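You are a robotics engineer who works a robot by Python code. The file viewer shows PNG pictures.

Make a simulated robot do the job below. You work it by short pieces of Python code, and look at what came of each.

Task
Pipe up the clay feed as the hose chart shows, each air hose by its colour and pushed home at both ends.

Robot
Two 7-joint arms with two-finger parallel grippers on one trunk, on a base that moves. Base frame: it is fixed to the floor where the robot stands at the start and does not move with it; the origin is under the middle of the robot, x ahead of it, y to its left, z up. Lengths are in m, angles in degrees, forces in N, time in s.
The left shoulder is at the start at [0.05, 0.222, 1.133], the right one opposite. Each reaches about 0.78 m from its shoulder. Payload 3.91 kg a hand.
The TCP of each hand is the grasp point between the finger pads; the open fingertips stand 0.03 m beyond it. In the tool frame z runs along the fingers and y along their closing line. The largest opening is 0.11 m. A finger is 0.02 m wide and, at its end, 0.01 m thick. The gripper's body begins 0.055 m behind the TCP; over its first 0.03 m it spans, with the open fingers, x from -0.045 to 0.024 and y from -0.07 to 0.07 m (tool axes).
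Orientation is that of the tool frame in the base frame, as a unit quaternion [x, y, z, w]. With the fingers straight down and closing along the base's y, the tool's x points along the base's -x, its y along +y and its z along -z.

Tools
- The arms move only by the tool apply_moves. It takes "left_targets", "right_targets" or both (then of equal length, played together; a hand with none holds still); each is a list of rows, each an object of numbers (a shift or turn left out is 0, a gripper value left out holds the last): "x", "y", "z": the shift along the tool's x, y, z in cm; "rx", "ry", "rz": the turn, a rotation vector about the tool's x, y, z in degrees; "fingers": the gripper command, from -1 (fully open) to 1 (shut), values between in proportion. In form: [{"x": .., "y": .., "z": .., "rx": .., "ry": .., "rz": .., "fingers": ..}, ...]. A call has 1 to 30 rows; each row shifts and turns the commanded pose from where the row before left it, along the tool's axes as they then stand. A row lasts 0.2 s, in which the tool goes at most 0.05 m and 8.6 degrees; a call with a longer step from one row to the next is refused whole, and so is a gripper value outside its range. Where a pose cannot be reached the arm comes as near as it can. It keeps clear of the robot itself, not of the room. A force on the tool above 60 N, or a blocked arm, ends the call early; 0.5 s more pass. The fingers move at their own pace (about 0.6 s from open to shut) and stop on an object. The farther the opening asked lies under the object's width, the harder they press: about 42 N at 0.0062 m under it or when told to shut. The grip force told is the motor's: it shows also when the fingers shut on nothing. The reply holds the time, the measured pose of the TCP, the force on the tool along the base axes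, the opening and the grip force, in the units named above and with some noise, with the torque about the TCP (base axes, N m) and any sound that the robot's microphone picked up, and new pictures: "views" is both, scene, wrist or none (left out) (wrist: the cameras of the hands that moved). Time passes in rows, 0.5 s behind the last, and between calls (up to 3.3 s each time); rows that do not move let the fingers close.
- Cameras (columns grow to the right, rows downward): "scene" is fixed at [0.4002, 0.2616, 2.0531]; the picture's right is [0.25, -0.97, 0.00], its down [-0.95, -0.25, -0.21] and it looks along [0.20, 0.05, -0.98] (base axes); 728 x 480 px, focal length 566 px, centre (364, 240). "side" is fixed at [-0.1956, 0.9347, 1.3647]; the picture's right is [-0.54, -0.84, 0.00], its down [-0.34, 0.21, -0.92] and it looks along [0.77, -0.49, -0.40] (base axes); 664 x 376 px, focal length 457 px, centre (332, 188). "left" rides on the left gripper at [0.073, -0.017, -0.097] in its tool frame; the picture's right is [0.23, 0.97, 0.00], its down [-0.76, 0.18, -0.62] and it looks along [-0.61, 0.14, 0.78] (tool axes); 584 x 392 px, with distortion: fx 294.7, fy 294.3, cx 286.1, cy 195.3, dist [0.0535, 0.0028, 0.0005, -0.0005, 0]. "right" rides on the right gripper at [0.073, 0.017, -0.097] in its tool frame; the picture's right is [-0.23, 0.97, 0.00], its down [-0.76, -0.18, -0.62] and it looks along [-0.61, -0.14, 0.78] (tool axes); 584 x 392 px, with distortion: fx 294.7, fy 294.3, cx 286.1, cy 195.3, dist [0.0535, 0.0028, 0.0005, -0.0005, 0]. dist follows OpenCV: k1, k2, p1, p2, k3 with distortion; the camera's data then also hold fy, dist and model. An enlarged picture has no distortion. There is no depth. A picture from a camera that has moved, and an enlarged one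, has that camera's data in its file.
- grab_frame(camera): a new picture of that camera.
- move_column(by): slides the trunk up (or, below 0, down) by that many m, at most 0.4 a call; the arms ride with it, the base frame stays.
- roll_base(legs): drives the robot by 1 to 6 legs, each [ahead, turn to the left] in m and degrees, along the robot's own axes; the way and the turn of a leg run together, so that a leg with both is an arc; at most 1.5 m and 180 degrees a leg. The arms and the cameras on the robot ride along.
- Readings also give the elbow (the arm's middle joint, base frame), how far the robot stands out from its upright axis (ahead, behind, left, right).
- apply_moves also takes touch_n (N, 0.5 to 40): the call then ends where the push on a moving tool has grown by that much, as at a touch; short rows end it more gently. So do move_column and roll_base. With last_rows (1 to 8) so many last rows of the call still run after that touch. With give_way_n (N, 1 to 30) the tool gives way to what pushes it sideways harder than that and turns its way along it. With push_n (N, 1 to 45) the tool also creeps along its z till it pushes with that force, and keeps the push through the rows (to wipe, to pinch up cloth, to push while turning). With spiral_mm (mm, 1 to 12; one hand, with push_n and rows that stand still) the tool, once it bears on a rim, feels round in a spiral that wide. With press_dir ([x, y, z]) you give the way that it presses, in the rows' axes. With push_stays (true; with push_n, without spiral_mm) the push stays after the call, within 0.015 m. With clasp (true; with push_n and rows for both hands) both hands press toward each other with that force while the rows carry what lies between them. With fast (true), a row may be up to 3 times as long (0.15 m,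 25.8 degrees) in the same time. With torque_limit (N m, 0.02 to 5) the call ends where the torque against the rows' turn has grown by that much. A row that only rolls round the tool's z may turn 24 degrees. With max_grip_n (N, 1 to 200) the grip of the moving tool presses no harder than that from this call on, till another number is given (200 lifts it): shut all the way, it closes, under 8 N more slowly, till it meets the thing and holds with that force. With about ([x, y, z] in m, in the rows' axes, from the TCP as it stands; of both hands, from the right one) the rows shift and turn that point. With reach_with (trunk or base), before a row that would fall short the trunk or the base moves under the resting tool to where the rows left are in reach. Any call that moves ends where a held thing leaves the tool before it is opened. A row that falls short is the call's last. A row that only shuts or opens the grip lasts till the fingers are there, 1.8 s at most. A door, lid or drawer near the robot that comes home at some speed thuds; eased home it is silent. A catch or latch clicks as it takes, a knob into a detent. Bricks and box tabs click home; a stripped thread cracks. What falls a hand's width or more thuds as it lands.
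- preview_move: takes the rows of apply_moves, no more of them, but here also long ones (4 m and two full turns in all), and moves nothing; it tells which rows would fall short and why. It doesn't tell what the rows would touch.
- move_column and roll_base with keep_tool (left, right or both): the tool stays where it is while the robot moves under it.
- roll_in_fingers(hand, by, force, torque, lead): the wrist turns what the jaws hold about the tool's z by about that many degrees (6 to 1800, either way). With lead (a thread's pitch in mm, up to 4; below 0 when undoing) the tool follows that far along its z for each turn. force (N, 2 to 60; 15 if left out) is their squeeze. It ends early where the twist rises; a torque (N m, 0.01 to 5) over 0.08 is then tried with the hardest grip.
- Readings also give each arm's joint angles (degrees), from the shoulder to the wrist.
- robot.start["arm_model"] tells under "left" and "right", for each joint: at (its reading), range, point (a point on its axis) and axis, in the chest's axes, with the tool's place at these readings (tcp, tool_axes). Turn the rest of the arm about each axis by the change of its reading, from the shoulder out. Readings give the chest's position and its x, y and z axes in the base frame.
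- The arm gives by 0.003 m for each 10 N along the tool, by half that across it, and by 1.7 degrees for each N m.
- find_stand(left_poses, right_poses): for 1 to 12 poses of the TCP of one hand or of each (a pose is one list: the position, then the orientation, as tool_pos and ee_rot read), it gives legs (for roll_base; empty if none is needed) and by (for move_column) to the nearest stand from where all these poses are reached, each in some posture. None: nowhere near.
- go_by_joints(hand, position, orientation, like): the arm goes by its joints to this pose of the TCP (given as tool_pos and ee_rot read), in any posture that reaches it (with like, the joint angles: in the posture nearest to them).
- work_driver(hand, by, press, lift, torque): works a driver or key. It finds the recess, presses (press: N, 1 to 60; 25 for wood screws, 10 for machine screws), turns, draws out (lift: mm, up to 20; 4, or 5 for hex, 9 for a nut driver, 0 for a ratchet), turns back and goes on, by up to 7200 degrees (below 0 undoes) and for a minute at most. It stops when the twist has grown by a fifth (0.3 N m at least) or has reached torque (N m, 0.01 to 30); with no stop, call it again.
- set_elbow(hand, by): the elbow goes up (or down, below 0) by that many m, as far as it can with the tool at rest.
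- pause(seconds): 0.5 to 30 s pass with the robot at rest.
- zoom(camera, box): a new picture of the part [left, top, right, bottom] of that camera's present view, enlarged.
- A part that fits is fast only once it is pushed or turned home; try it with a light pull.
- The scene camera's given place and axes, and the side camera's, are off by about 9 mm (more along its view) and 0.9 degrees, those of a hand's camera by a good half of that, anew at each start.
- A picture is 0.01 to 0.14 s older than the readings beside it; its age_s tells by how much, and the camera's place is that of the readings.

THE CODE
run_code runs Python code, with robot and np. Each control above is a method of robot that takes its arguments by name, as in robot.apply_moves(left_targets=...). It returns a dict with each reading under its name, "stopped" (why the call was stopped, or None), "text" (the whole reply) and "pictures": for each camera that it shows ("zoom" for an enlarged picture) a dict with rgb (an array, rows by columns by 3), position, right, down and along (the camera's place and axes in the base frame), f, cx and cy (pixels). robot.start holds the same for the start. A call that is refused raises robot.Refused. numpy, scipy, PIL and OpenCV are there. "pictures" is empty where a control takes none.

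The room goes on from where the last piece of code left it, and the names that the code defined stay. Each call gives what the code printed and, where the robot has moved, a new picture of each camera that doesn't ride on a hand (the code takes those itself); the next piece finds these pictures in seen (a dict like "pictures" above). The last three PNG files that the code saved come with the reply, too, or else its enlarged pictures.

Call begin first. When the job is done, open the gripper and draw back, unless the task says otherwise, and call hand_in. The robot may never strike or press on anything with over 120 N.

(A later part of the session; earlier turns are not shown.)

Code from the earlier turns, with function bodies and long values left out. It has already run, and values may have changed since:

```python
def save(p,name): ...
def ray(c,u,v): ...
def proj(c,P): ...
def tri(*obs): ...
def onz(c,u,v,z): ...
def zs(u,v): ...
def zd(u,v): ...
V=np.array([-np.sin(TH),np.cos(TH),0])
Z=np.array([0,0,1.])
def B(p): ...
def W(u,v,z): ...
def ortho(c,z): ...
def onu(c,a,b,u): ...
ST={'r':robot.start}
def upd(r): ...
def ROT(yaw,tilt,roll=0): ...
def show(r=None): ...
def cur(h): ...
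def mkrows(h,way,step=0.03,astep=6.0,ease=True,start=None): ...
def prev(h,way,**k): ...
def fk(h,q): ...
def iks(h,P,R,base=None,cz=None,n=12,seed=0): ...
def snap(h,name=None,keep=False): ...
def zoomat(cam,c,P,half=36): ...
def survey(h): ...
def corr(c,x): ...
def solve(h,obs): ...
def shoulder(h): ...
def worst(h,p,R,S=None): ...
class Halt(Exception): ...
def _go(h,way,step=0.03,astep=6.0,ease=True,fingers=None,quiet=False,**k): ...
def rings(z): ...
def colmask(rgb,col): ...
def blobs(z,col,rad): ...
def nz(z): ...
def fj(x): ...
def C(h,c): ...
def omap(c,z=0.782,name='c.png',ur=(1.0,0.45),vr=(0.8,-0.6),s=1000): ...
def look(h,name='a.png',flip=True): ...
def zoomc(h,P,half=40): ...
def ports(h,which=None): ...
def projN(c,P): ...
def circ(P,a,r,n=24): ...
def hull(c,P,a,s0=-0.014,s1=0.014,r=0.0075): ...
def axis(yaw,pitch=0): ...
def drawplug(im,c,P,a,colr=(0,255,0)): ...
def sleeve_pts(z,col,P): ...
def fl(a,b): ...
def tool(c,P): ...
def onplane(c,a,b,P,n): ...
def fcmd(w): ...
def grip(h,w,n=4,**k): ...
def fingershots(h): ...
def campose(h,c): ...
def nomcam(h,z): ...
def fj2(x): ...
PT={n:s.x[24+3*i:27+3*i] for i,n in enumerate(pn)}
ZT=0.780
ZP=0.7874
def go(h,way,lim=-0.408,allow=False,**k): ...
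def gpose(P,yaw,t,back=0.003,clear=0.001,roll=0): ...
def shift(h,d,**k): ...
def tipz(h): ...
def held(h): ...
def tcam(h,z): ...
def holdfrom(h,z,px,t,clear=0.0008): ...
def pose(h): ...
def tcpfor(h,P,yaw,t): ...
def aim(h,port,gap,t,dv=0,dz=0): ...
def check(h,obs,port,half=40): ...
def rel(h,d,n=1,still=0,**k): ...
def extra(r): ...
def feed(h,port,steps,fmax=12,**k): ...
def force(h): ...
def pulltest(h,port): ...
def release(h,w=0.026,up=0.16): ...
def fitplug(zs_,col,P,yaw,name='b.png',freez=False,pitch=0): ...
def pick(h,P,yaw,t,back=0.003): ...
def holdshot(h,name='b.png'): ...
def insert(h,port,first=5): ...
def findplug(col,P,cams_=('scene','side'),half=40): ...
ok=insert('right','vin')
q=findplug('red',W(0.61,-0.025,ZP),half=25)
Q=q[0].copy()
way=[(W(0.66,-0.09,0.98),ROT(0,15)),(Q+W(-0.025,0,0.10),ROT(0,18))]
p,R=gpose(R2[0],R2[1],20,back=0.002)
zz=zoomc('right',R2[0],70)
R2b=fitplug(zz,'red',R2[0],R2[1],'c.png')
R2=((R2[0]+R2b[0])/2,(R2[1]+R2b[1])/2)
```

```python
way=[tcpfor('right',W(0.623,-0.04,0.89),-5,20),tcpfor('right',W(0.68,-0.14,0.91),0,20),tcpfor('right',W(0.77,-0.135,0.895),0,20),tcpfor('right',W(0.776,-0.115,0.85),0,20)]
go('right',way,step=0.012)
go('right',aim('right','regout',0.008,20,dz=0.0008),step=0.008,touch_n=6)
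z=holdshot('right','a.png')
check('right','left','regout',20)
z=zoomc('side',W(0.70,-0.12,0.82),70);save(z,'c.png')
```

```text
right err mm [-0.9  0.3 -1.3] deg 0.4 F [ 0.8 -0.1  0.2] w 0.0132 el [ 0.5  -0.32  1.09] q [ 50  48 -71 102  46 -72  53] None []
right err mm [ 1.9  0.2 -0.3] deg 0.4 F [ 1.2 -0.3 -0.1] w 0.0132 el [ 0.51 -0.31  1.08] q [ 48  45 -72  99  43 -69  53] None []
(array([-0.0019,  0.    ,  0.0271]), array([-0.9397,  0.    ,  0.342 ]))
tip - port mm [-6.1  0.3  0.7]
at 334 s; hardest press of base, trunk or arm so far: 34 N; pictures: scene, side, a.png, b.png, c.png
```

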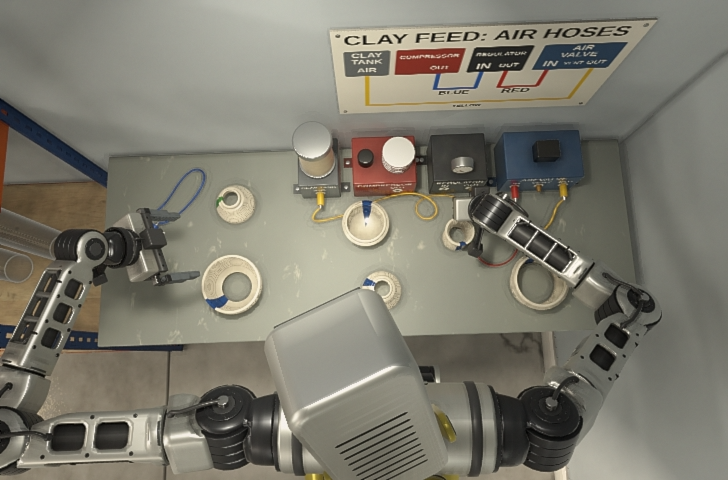

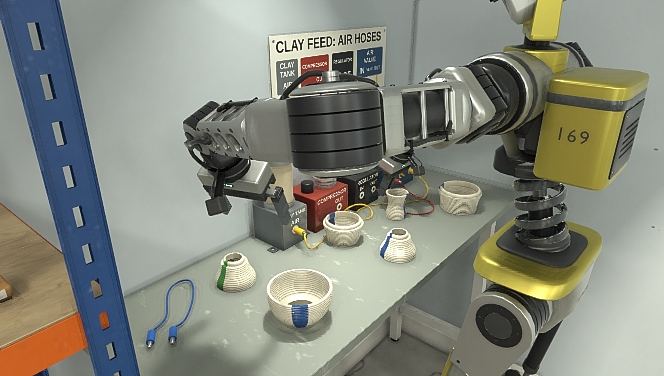

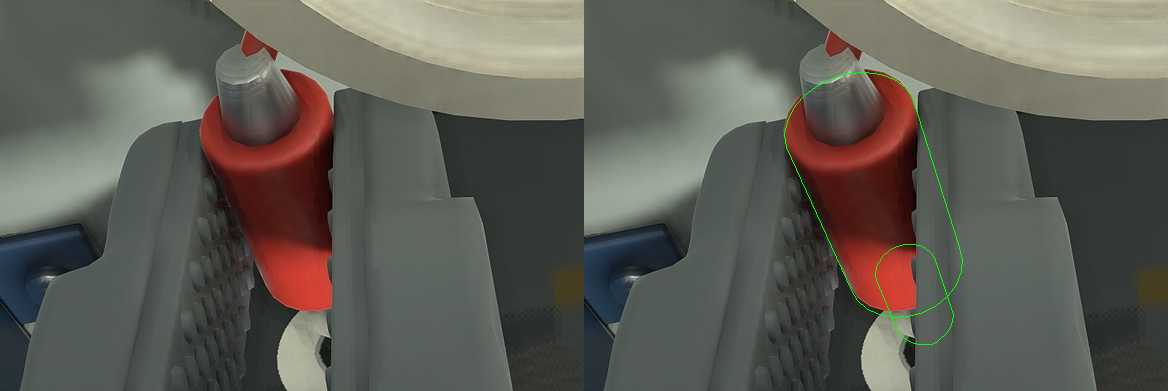

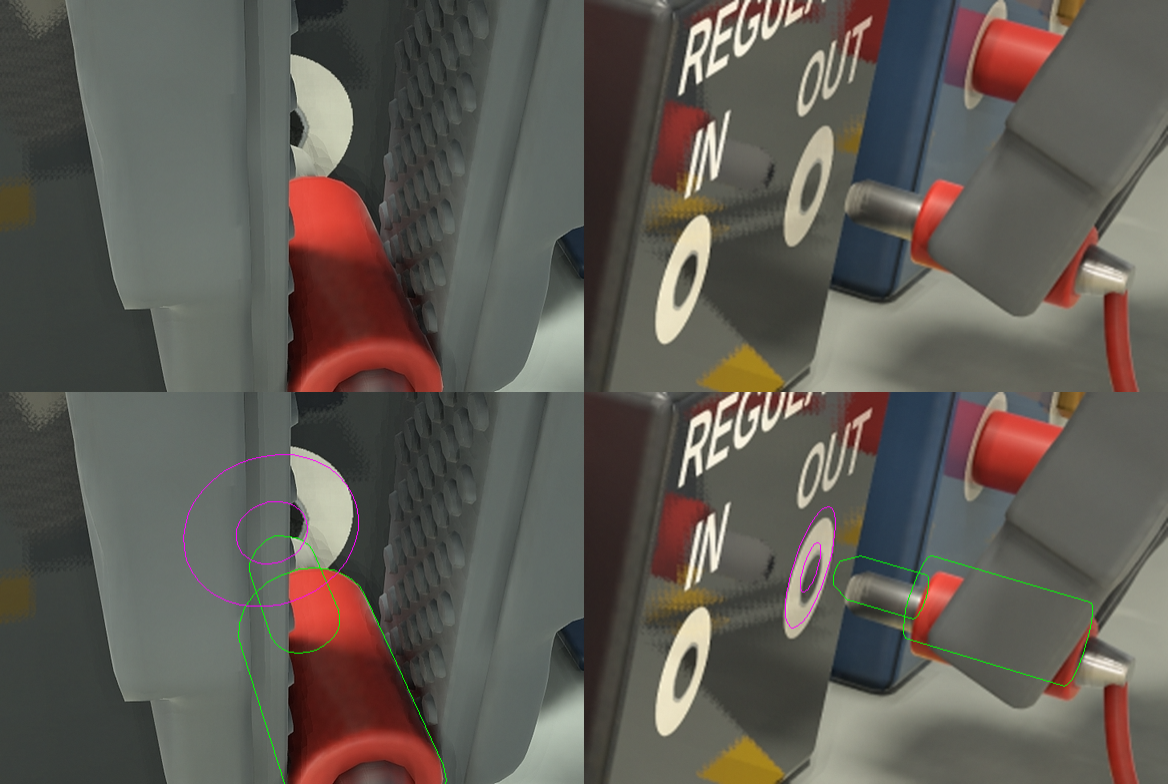

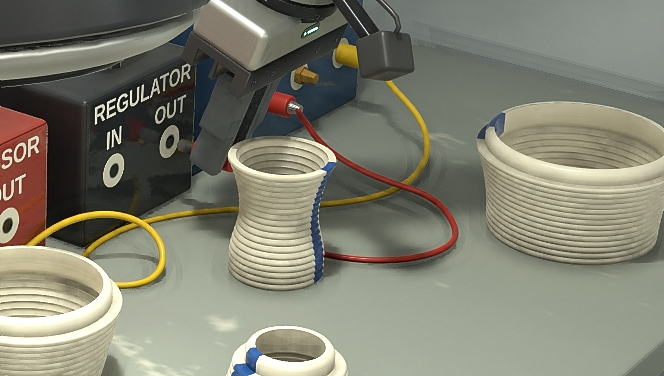

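```python
ok=insert('right','regout',first=4);print(ok)
if ok: pulltest('right','regout')
check('right','left','regout',20)
```

```text
tip mm [-0.4 -0.5  1.3] F [ 0.1 -0.2  0.1] None []
tip mm [ 1.6 -0.3  2.7] F [0.9 0.7 0.1] None []
tip mm [3.9 0.4 0.9] F [-0.6 -0.3 -0.1] None []
tip mm [4.7 0.5 0.2] F [-1.   0.5 -1.2] None []
tip mm [ 7.  -0.   0.4] F [-4.3 -0.2  0.1] None []
tip mm [7.7 0.2 0.5] F [-2.4 -0.1  0. ] None []
tip mm [9.9 0.2 0.6] F [-5.3  1.1 -1.4] None []
tip mm [10.6 -0.4  0.7] F [-8.1 -2.2  1.8] None []
tip mm [11.7 -0.   1.2] F [-9.5 -0.7  1.1] None []
tip mm [14.1  0.4  0.6] F [-9.2 -0.3 -0.8] None []
tip mm [15.6 -0.   0.1] F [-9.  -1.   0.4] None ['heard: snap']
tip mm [15.6  0.   0.6] F [-13.6  -2.1   1.3] None []
tip mm [16.2  0.4  0.4] F [-20.5  -1.3   2.9] None []
True
pull: tip [15.4 -0.2  0.8] F [-10.   -0.9   0.7] []
pull: tip [15.4 -0.5  0.5] F [-3.  -0.7 -2.4] []
pull: tip [15.3  0.5  0.4] F [ 2.3 -1.  -2.7] []
rest: tip [15.7  0.8  0.9] F [-3.8  0.1 -1.7] []
tip - port mm [15.7  0.8  0.9]
at 352 s; hardest press of base, trunk or arm so far: 34 N; pictures: scene, side, b.png
```

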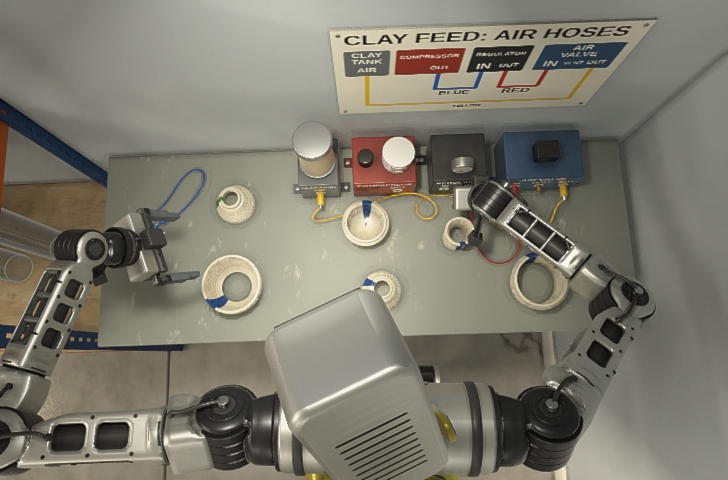

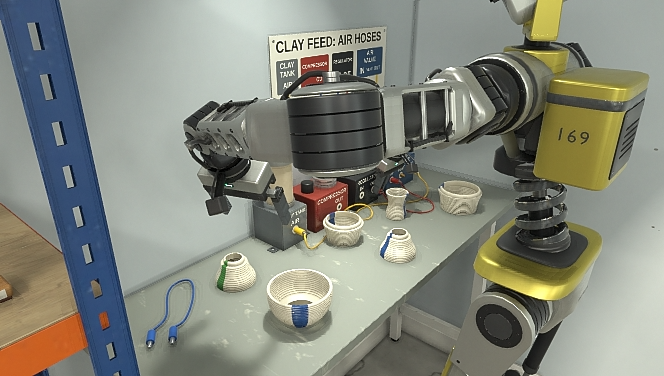

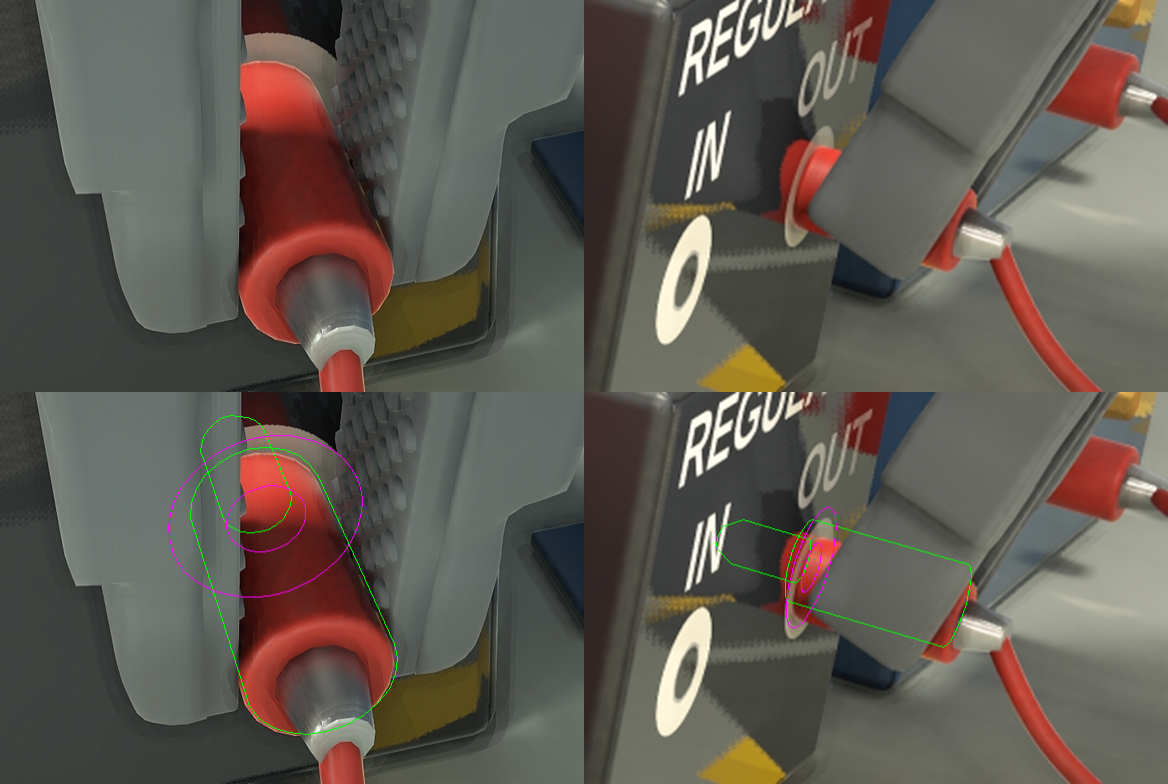

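```python
release('right')
go('right',(W(0.68,-0.25,1.03),ROT(60,30)),fingers=-1)
r=upd(robot.move_column(by=1.12-ST['r']['chest position'][2],keep_tool='both'));show()
way=[(W(0.68,0.50,1.03),ROT(30,10)),(W(0.75,0.61,0.98),ROT(147,15))]
prev('left',way)
for p,R in way: print(worst('left',p,R))
c=look('right')
```

```text
right width 0.0261 grip 0.0 F [-0.7 -0.3 -0.2] None
right err mm [0.9 0.1 0.5] deg 0.5 F [-0.2  0.2 -0.4] w 0.0261 el [ 0.52 -0.31  1.1 ] q [ 52  46 -71 101  48 -73  52] None []
right err mm [ 0.2  1.  -1.7] deg 0.0 F [-0.4 -0.2 -0.5] w 0.0261 el [ 0.51 -0.33  1.14] q [ 62  52 -64 116  60 -89  56] None []
right err mm [0.2 1.1 0.7] deg 0.5 F [0.8 0.1 0.4] w 0.1101 el [ 0.35 -0.41  1.22] q [ 52  89 -57 110 109 -64 -46] None []
left B [0.6603 0.4907 1.0297] yaw -69.9 tilt 30.1 roll 0.1 F [-0.  -0.4  0.1] w 0.1103 g 0.1 q [54.2, 99.7, -45.2, 109.5, 123.2, -79.7, -56.2] el [0.345 0.631 1.16 ]
right B [ 0.6792 -0.2485  1.0314] yaw 59.7 tilt 29.7 roll 0.2 F [ 0.1 -0.7  0.1] w 0.1101 g 0.1 q [62.7, 87.3, -47.8, 109.0, 112.6, -81.5, -38.9] el [ 0.364 -0.405  1.124]
base [0.2979 0.1138] 14.9 chest z 1.1241 stopped None t 363.6
every row is in reach
(np.float64(0.1980550816732252), np.float64(0.6272101543864352), np.float64(0.48350342312164163), np.float64(0.34197897051849313))
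(np.float64(0.3292250908097538), np.float64(0.5942148314726526), np.float64(0.5832170385560519), np.float64(0.501088427319481))
at 364 s; hardest press of base, trunk or arm so far: 34 N; pictures: scene, side, a.png
```

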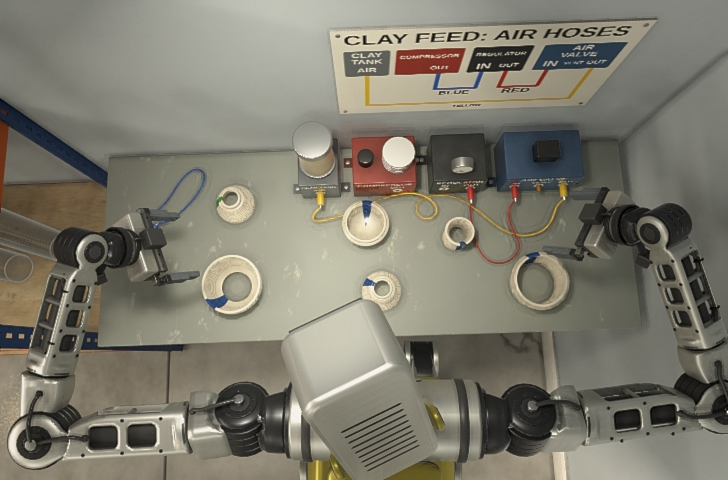

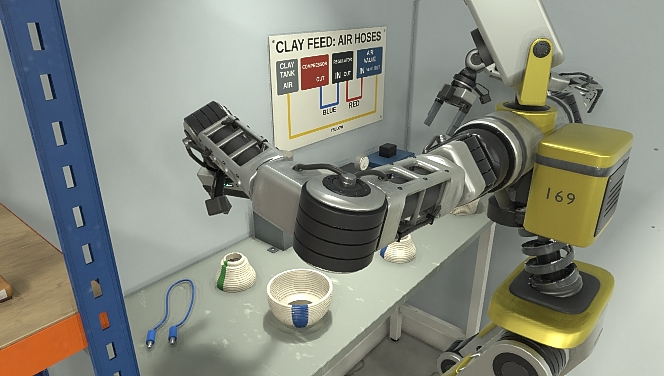

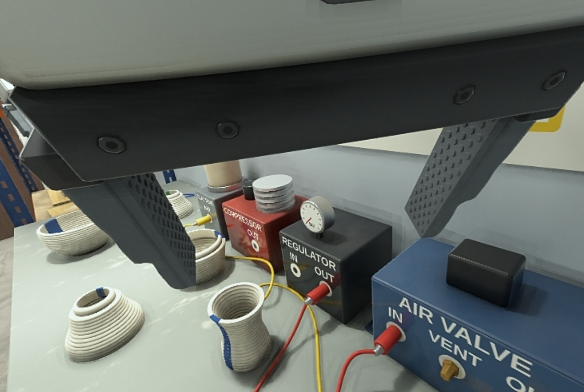

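```python
go('left',way,fingers=fcmd(0.032),astep=7)
p,R=gpose(PT['b1'],147,20)
go('left',(p+Z*0.05,R),step=0.015);upd(robot.pause(seconds=0.5))
c=look('left');zz=zoomc('left',PT['b1'],70);B1=fitplug(zz,'blue',PT['b1'],147)
```

```text
left err mm [ 1.5 -0.6 -1.7] deg 0.4 F [ 0.5 -0.5  0.1] w 0.0319 el [0.51 0.59 1.1 ] q [  78   64  -64   70   72 -116  150] None []
left err mm [-0.5  2.5  2.2] deg 0.4 F [ 0.5 -0.1  0.8] w 0.0319 el [0.55 0.55 1.07] q [  71   53  -68   44   64 -100  137] None []
blue B [0.7695 0.66   0.7874] yaw 145.2  res 0.10
at 375 s; hardest press of base, trunk or arm so far: 34 N; pictures: scene, side, a.png, b.png
```

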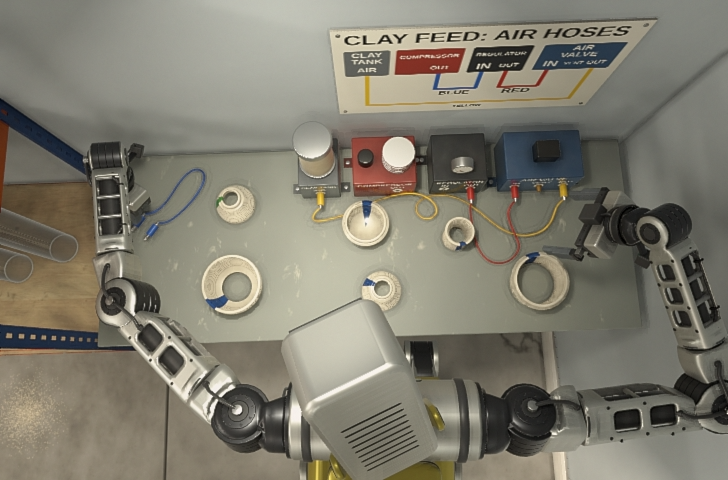

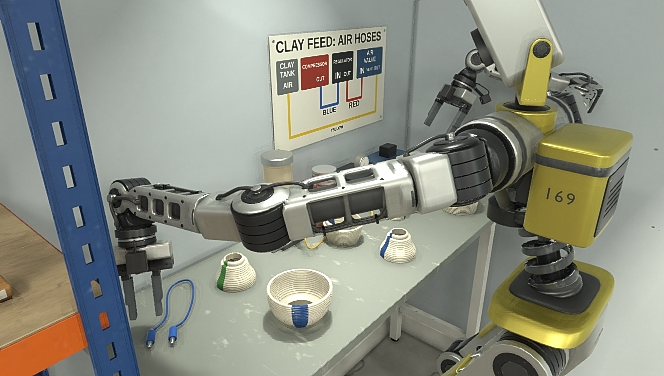

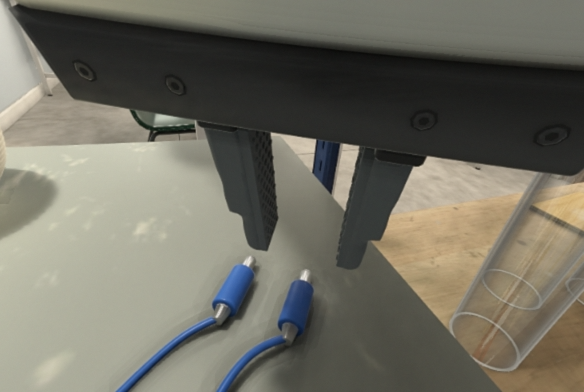

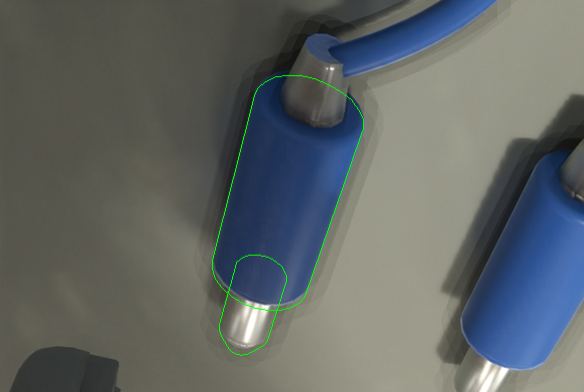

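```python
B1=((B1[0]*2+PT['b1'])/3,145.2)
za=pick('left',B1[0],B1[1],20,back=0.003)
go('left',[tcpfor('left',W(0.768,0.65,0.86),145,20),tcpfor('left',W(0.75,0.615,0.98),100,20)],step=0.012)
upd(robot.pause(seconds=0.5));c=look('left','a.png')
```

```text
left err mm [-1.9 -0.4 -1. ] deg 0.2 F [-0.2  0.1 -1. ] w 0.0319 el [0.56 0.55 1.05] q [ 68  50 -72  39  66 -94 136] None []
left err mm [-0.4 -0.7  3.2] deg 0.4 F [ 0.2 -0.8  0.3] w 0.0319 el [0.56 0.54 1.05] q [ 68  49 -72  37  66 -93 135] stopped in row 8 (left hand): the force on the tool changed by as much as was asked; the commanded pose now lies on the row's line, as far along as the tool got ["stopped in row 8 (left hand): the force on the tool changed by as much as was asked; the commanded pose now lies on the row's line, as far along as the tool got"]
tip z 0.7802115030872007
left width 0.0134 grip 42.2 F [1.3 0.6 0.3] None
(array([-0.0028,  0.    ,  0.0275]), array([-0.9397,  0.    ,  0.342 ]))
left err mm [2.2 1.1 0.1] deg 0.2 F [-0.4  0.2 -0.4] w 0.0134 el [0.49 0.6  1.11] q [  84   68  -69   84   67 -113  111] None []
at 388 s; hardest press of base, trunk or arm so far: 34 N; pictures: scene, side, b.png, a.png
```

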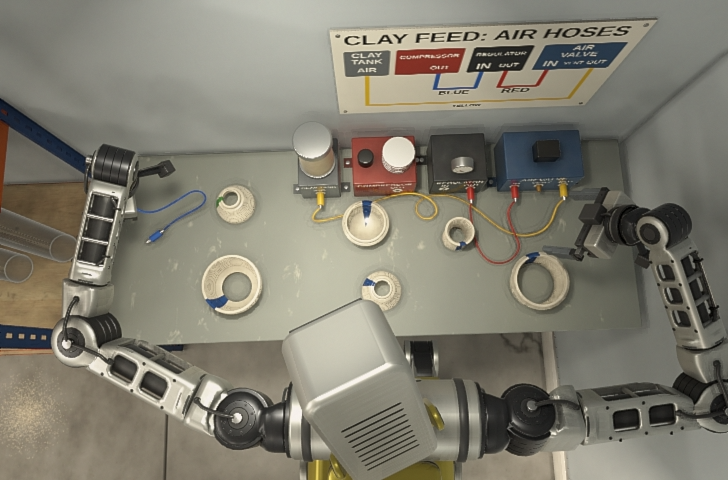

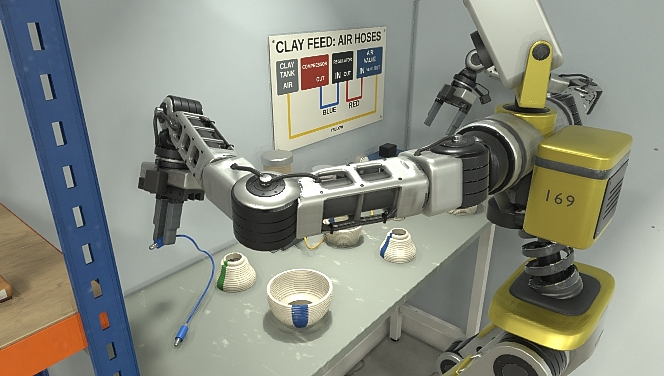

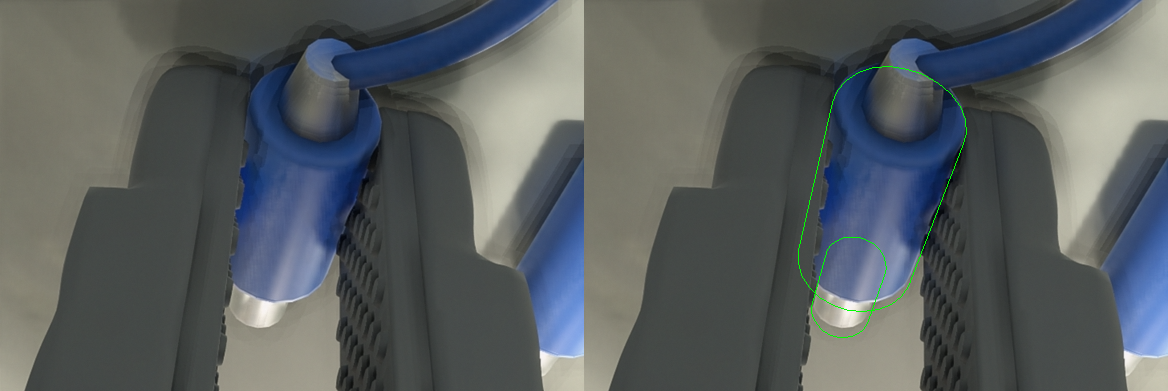

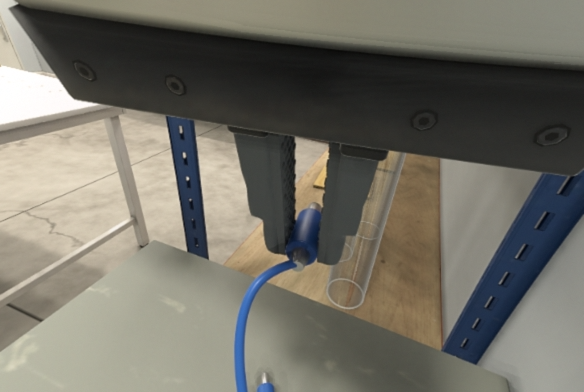

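```python
go('left',tcpfor('left',W(0.75,0.605,1.0),20,25),step=0.012)
r=upd(robot.move_column(by=0.095,keep_tool='both'));show()
way=[tcpfor('left',W(0.75,0.60,1.12),0,38),tcpfor('left',W(0.745,0.585,1.28),0,52)]
prev('left',way)
go('left',way,step=0.012);upd(robot.pause(seconds=2))
z=zoomc('side',W(0.73,0.58,0.92),100);save(z,'b.png')
```

```text
left err mm [-1.4 -1.   0.4] deg 0.4 F [-0.  -0.4  0.3] w 0.0134 el [0.39 0.63 1.12] q [ 79  90 -65 104  79 -84  35] None []
left B [0.7357 0.5983 1.0224] yaw 19.8 tilt 24.9 roll 0.2 F [ 0.8 -0.9  0.2] w 0.0134 g 41.9 q [71.8, 91.6, -76.2, 105.9, 73.3, -66.0, 40.2] el [0.377 0.633 1.217]
right B [ 0.6795 -0.2492  1.0301] yaw 59.7 tilt 29.7 roll 0.2 F [-1.1 -0.6  0.6] w 0.1101 g 0.0 q [54.9, 89.5, -58.6, 110.6, 109.3, -64.9, -45.7] el [ 0.352 -0.406  1.212]
base [0.2979 0.1138] 14.9 chest z 1.2154 stopped None t 393.4
every row is in reach
left err mm [-2.2  1.7  0.7] deg 0.5 F [ 0.2 -0.4 -0.8] w 0.0134 el [0.35 0.63 1.23] q [ 87  96 -47 106  90 -77  13] None []
at 402 s; hardest press of base, trunk or arm so far: 34 N; pictures: scene, side, b.png
```

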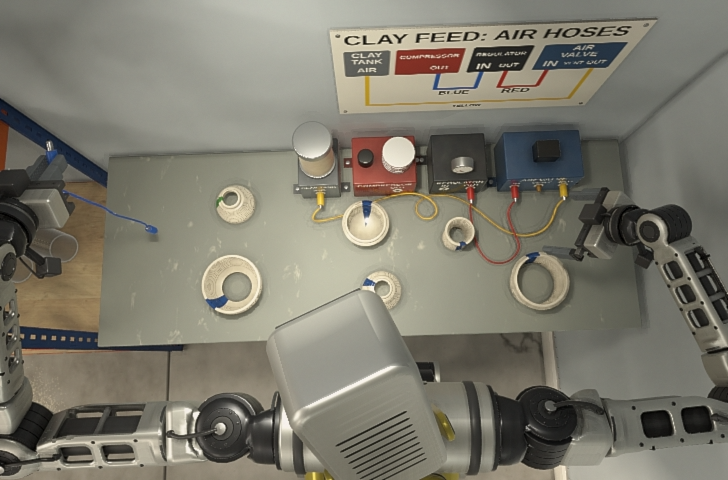

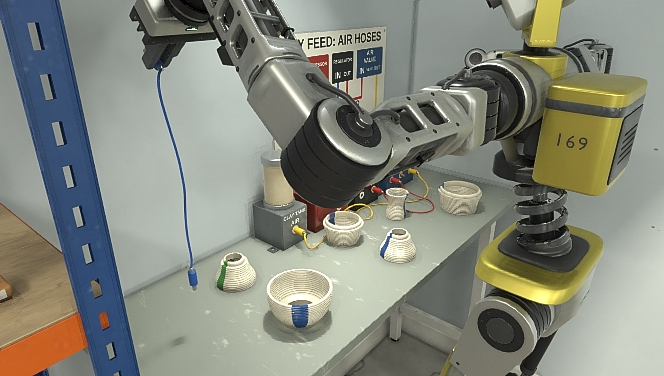

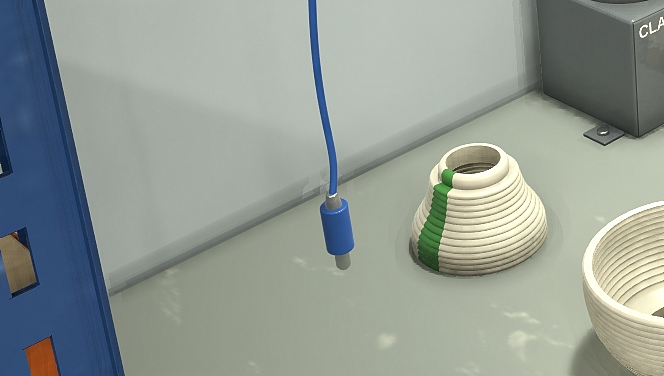

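```python
q=findplug('blue',W(0.73,0.59,0.90),half=30);print(B(q[0]),q[1],B(held('left')[0]))
way=[tcpfor('left',W(0.72,0.35,1.29),-35,50),tcpfor('left',W(0.66,0.15,1.29),-70,48),tcpfor('left',W(0.60,-0.02,1.285),-85,45)]
prev('left',way)
for p,R in way: print(worst('left',p,R),B(p-0.19*R.apply([0,0,1])))
```

```text
[0.7156 0.5921 0.8992] [0.0006, 0.0006] [0.7438 0.5857 1.2808]
every row is in reach
(np.float64(0.16521926551002247), np.float64(0.622360610238301), np.float64(0.4465893392082056), np.float64(0.32867610929541125)) [0.5821 0.4466 1.4276]
(np.float64(0.07771467290993389), np.float64(0.5597107248775226), np.float64(0.30363299448801745), np.float64(0.3309913253687182)) [0.6041 0.3036 1.4334]
(np.float64(0.040926652583305634), np.float64(0.4219073832088395), np.float64(0.13517021023198583), np.float64(0.3764222420319519)) [0.5864 0.1352 1.4368]
at 405 s; hardest press of base, trunk or arm so far: 34 N; pictures: scene, side, 819_zoom.png, 820_zoom.png
```

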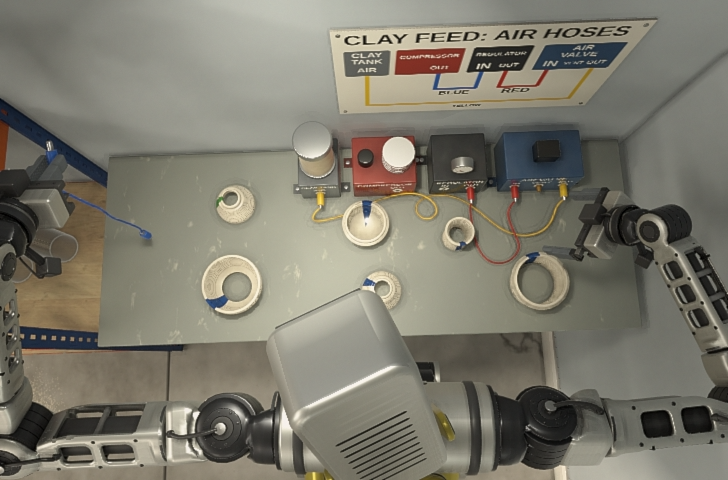

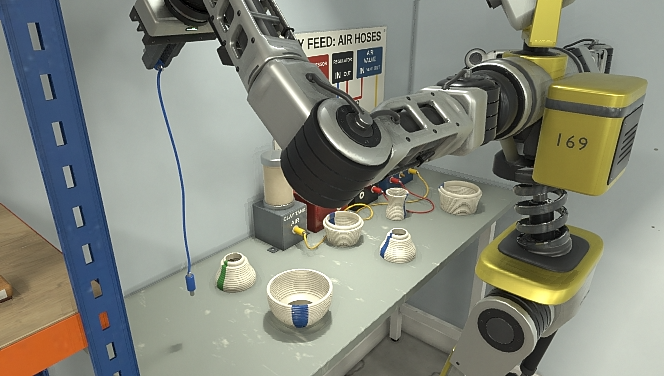

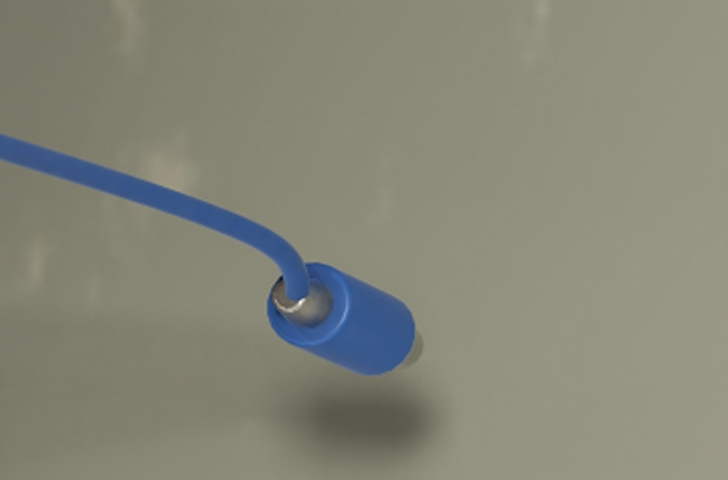

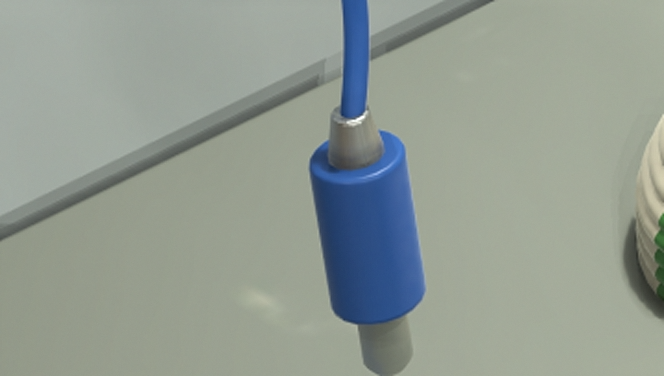

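```python
way=[tcpfor('left',W(0.745,0.585,1.293),0,52),tcpfor('left',W(0.72,0.35,1.293),-35,50),tcpfor('left',W(0.66,0.15,1.293),-70,48),tcpfor('left',W(0.59,-0.06,1.29),-85,45)]
go('left',way,step=0.01);upd(robot.pause(seconds=4))
q=findplug('blue',W(0.59,-0.03,0.905),half=30);print(q and (B(q[0]),q[1]),B(held('left')[0]))
c=look('right');z=zoomc('side',W(0.6,0,0.87),80);save(z,'b.png')
```

```text
left err mm [-1.2 -0.5 -0.6] deg 0.2 F [-1.4  0.1 -0.6] w 0.0134 el [0.64 0.35 1.32] q [108   8 -63 104 100 -71  22] None []
None [ 0.5889 -0.0604  1.2895]
at 427 s; hardest press of base, trunk or arm so far: 34 N; pictures: scene, side, a.png, b.png
```

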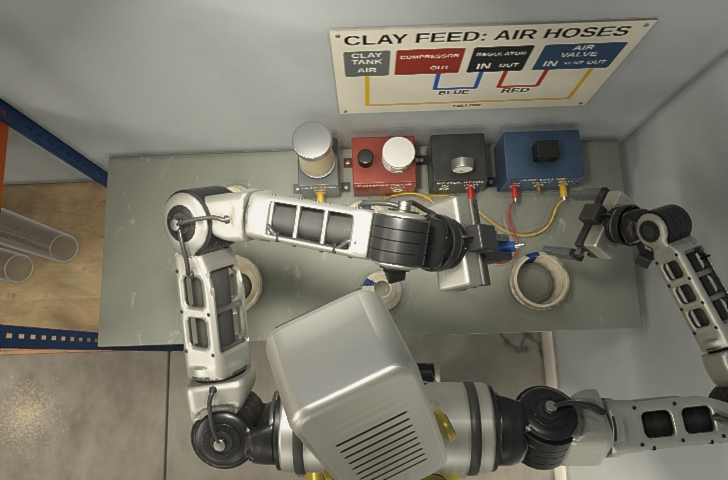

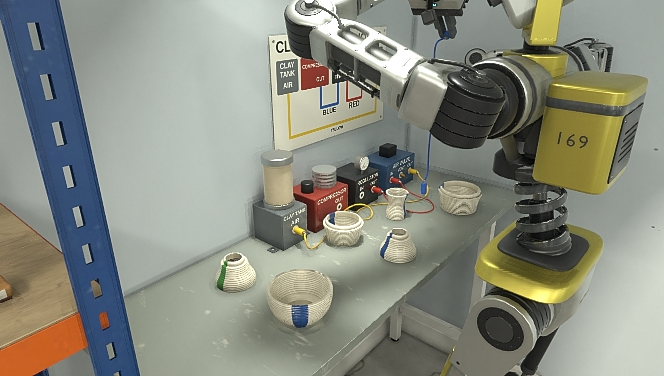

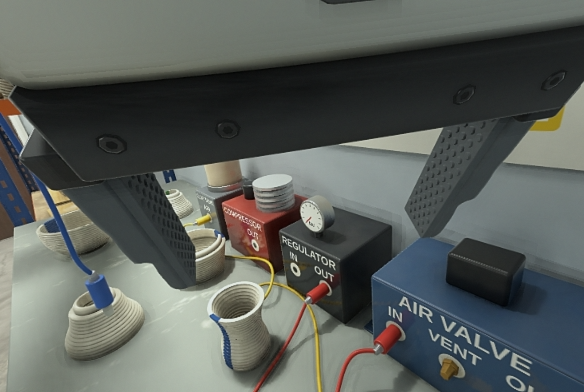

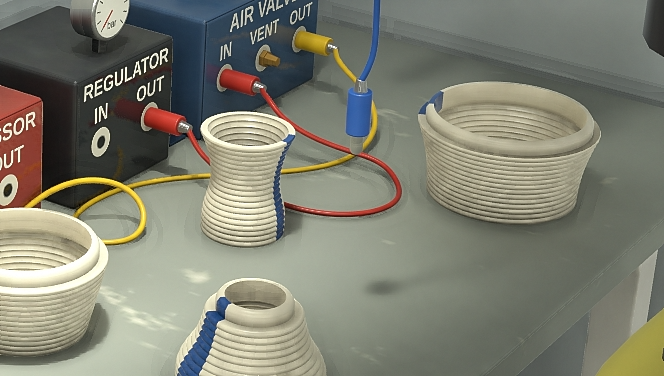

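```python
P,_=tri((c,*fl(100,292)),(z,359,112));print(B(P),_)
d=W(0.582,-0.05,0)-P;d[2]=0;H0=held('left')[0]+d;zt=H0[2]-(P[2]-0.028-ZT);print(B(H0),zt)
b=B(H0)
way=[tcpfor('left',W(b[0],b[1],zt+0.002),-85,45),tcpfor('left',W(b[0]+0.03,b[1]+0.035,zt-0.025),-80,42),tcpfor('left',W(0.665,0.0,1.08),-55,30)]
prev('left',way)
go('left',way,step=0.01);upd(robot.pause(seconds=0.5))
c=look('right');z=zoomc('side',W(0.62,-0.02,0.84),80);save(z,'b.png')
```

```text
[ 0.6005 -0.0285  0.9115] [0.0006, 0.0006]
[ 0.5704 -0.0819  1.2895] 1.1860553934764562
every row is in reach
left err mm [0.3 0.7 1.8] deg 0.3 F [ 0.5  0.  -0.5] w 0.0134 el [0.65 0.38 1.26] q [ 98  14 -87 115  76 -72  52] None []
at 439 s; hardest press of base, trunk or arm so far: 34 N; pictures: scene, side, a.png, b.png
```

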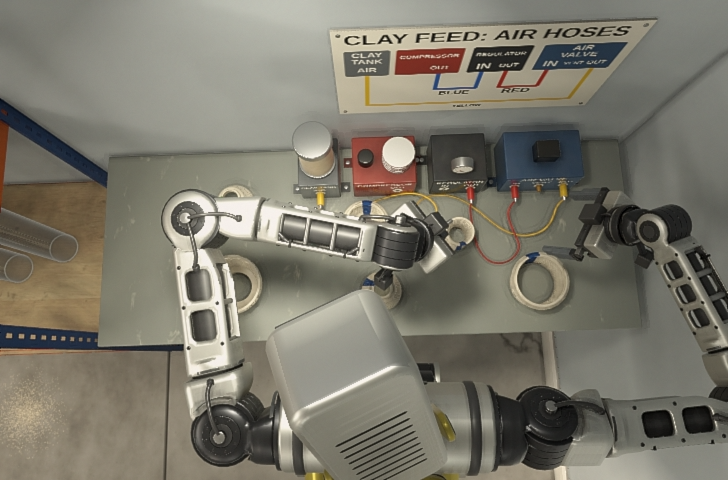

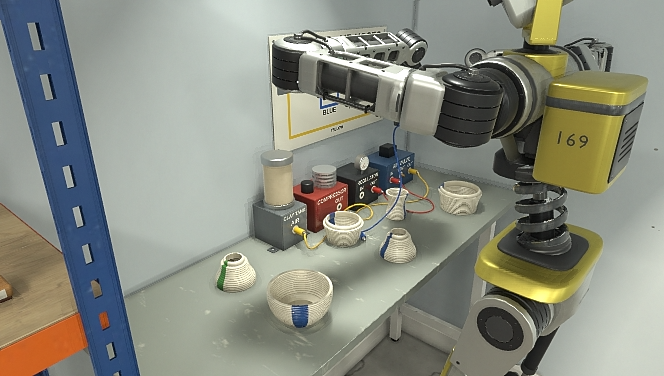

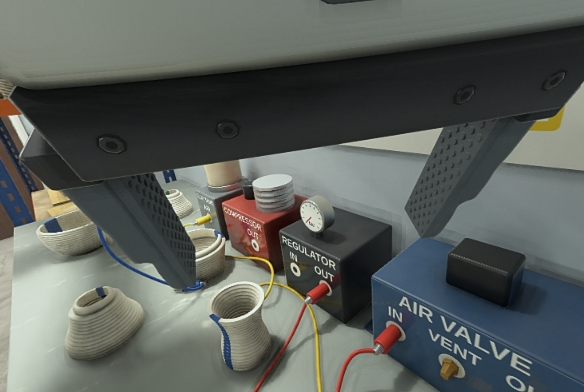

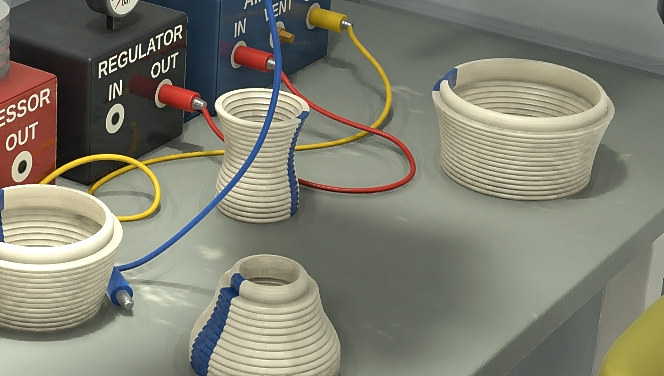

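```python
print(B(onz(z,120,288,ZP)))
for o in iks('right',W(0.65,0.02,0.935),ROT(-90,-70),n=8): print(o)
way=[(W(0.66,-0.22,1.02),ROT(-20,10)),(W(0.66,-0.17,1.0),ROT(-85,-15)),(W(0.65,-0.08,0.955),ROT(-90,-70)),(W(0.65,0.02,0.935),ROT(-90,-70))]
prev('right',way)
for p,R in way: print(worst('right',p,R))
way=[tcpfor('left',W(0.635,-0.03,1.14),-70,38),tcpfor('left',W(0.62,-0.04,1.20),-80,44),tcpfor('left',W(0.62,-0.04,1.31),-80,48)]
prev('left',way)
go('left',way,step=0.008);upd(robot.pause(seconds=3))
c=look('right');z=zoomc('side',W(0.66,0.02,0.86),80);save(z,'b.png')
```

```text
[0.7006 0.0962 0.7874]
(array([  3,  24, -11, 107, -89,  81, -71]), array([ 0.37, -0.23,  0.95]))
(array([ 19,  49, -43, 107, -64,  53, -78]), array([ 0.42, -0.33,  1.03]))
(array([ 18,  48, -41, 107, 114, -54, 102]), array([ 0.41, -0.32,  1.02]))
(array([ 39,  57, -71, 107, -46,  41, -90]), array([ 0.45, -0.35,  1.09]))
(array([ 13,  44, -34, 107, -71,  59, -75]), array([ 0.4 , -0.31,  1.01]))
(array([ 15,  45, -36, 107, -69,  57, -76]), array([ 0.41, -0.31,  1.01]))
(array([  89,   50, -135,  107, -162,  -33,   39]), array([ 0.54, -0.33,  1.2 ]))
every row is in reach
(np.float64(-0.39699507883318996), np.float64(0.07539098867483857), np.float64(-0.2087156768233619), np.float64(0.30455933870483176))
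(np.float64(-0.39042798528596856), np.float64(0.059337640431344985), np.float64(-0.21898849049429694), np.float64(0.34286019153100894))
(np.float64(-0.3850391441932967), np.float64(0.014338412516597565), np.float64(-0.2585415979493226), np.float64(0.3966136650889206))
(np.float64(-0.35455198629183937), np.float64(0.08717236823139352), np.float64(-0.15854159794932257), np.float64(0.3812224501074772))
every row is in reach
left err mm [-0.7  0.2 -0.1] deg 0.3 F [-0.1  0.1 -0.7] w 0.0134 el [0.63 0.38 1.33] q [110  13 -63 103 101 -70  22] None []
at 451 s; hardest press of base, trunk or arm so far: 34 N; pictures: scene, side, a.png, b.png
```

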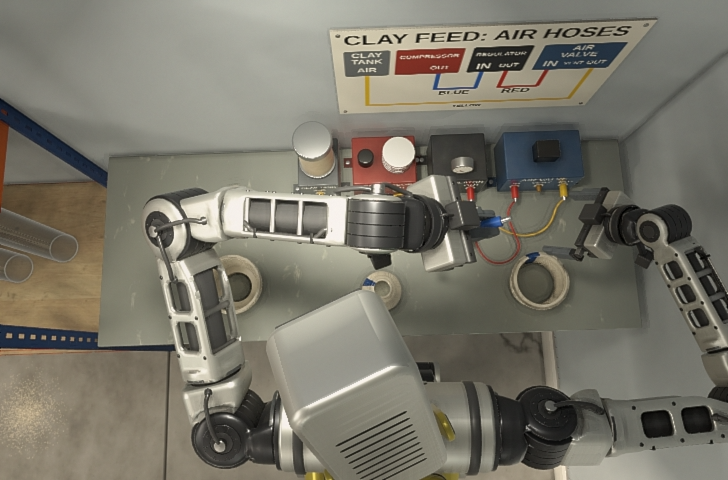

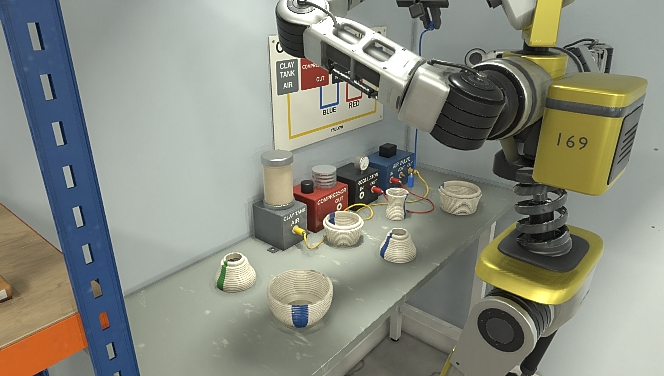

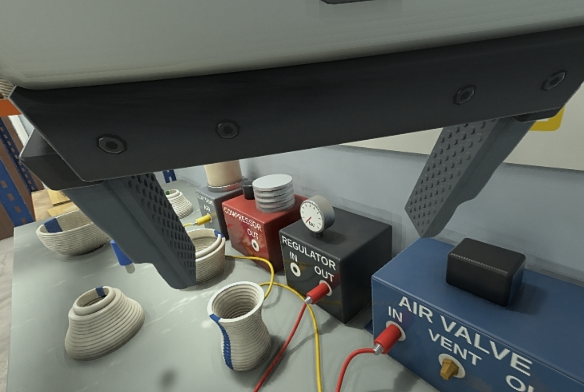

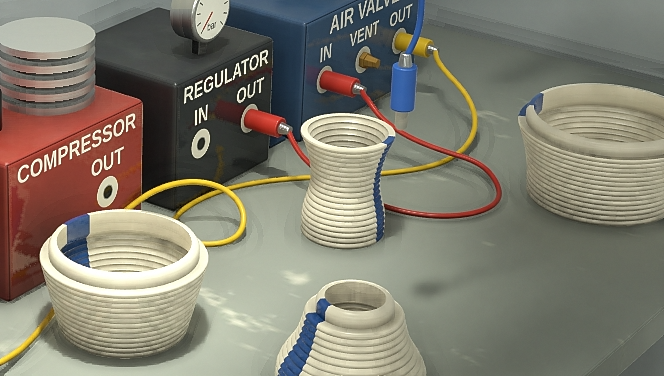

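```python
go('left',tcpfor('left',W(0.65,-0.01,1.312),-80,48),step=0.006)
way=[(W(0.66,-0.22,1.02),ROT(-20,10)),(W(0.66,-0.17,1.0),ROT(-85,-15)),(W(0.65,-0.075,0.96),ROT(-90,-70))]
go('right',way,fingers=fcmd(0.05),step=0.02);upd(robot.pause(seconds=3))
c=look('right');z=zoomc('side',W(0.65,0.0,0.94),40);save(z,'b.png')
```

```text
left err mm [0.2 0.8 0.2] deg 0.4 F [ 0.1 -0.6 -1.7] w 0.0134 el [0.63 0.4  1.31] q [107  18 -61 102 103 -72  15] None []
right err mm [ 1.3  0.7 -0.3] deg 0.2 F [-0.3  0.4  0.5] w 0.0495 el [ 0.4  -0.37  1.1 ] q [ 24  66 -46 104 137 -58  87] None []
at 470 s; hardest press of base, trunk or arm so far: 34 N; pictures: scene, side, a.png, b.png
```

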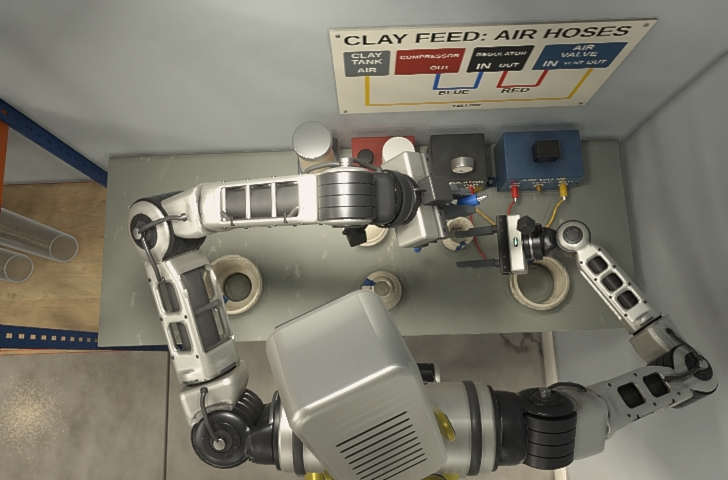

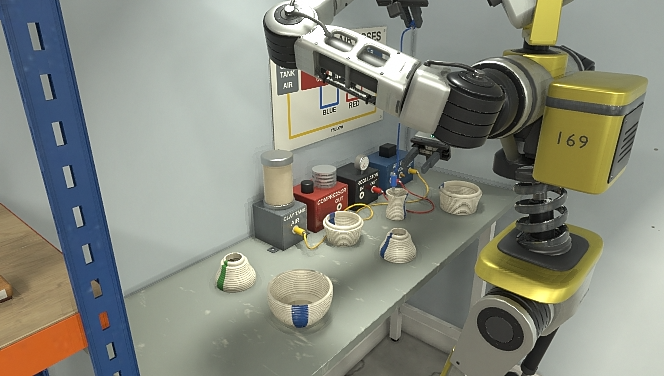

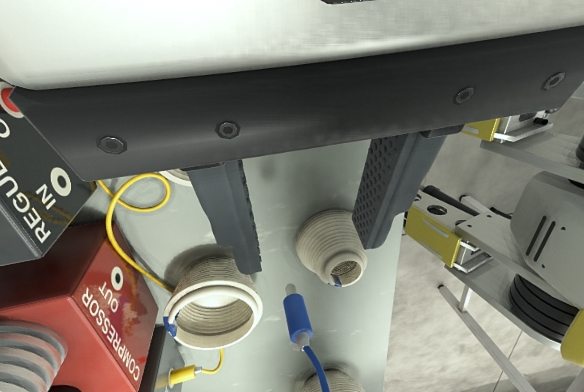

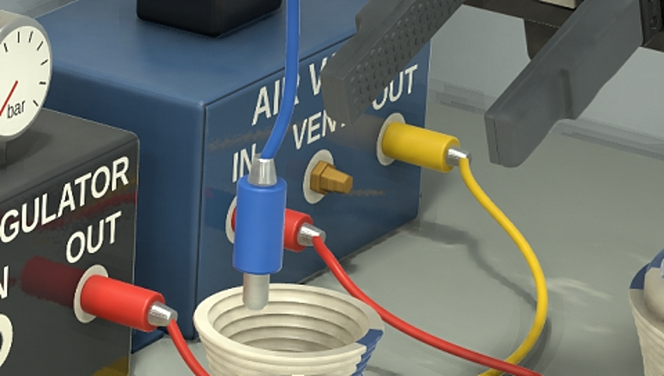

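```python
zS=z
P,_=tri((c,*fl(297,317)),(zS,260,225));print(B(P),_)
zR=zoomc('right',P,70);save(zR,'a.png')
zS=zoomc('side',P,25);save(zS,'b.png')
zT=zoomc('scene',P,25);save(zT,'c.png')
```

```text
[0.6593 0.0286 0.935 ] [0.0017, 0.0017]
at 470 s; hardest press of base, trunk or arm so far: 34 N; pictures: a.png, b.png, c.png
```

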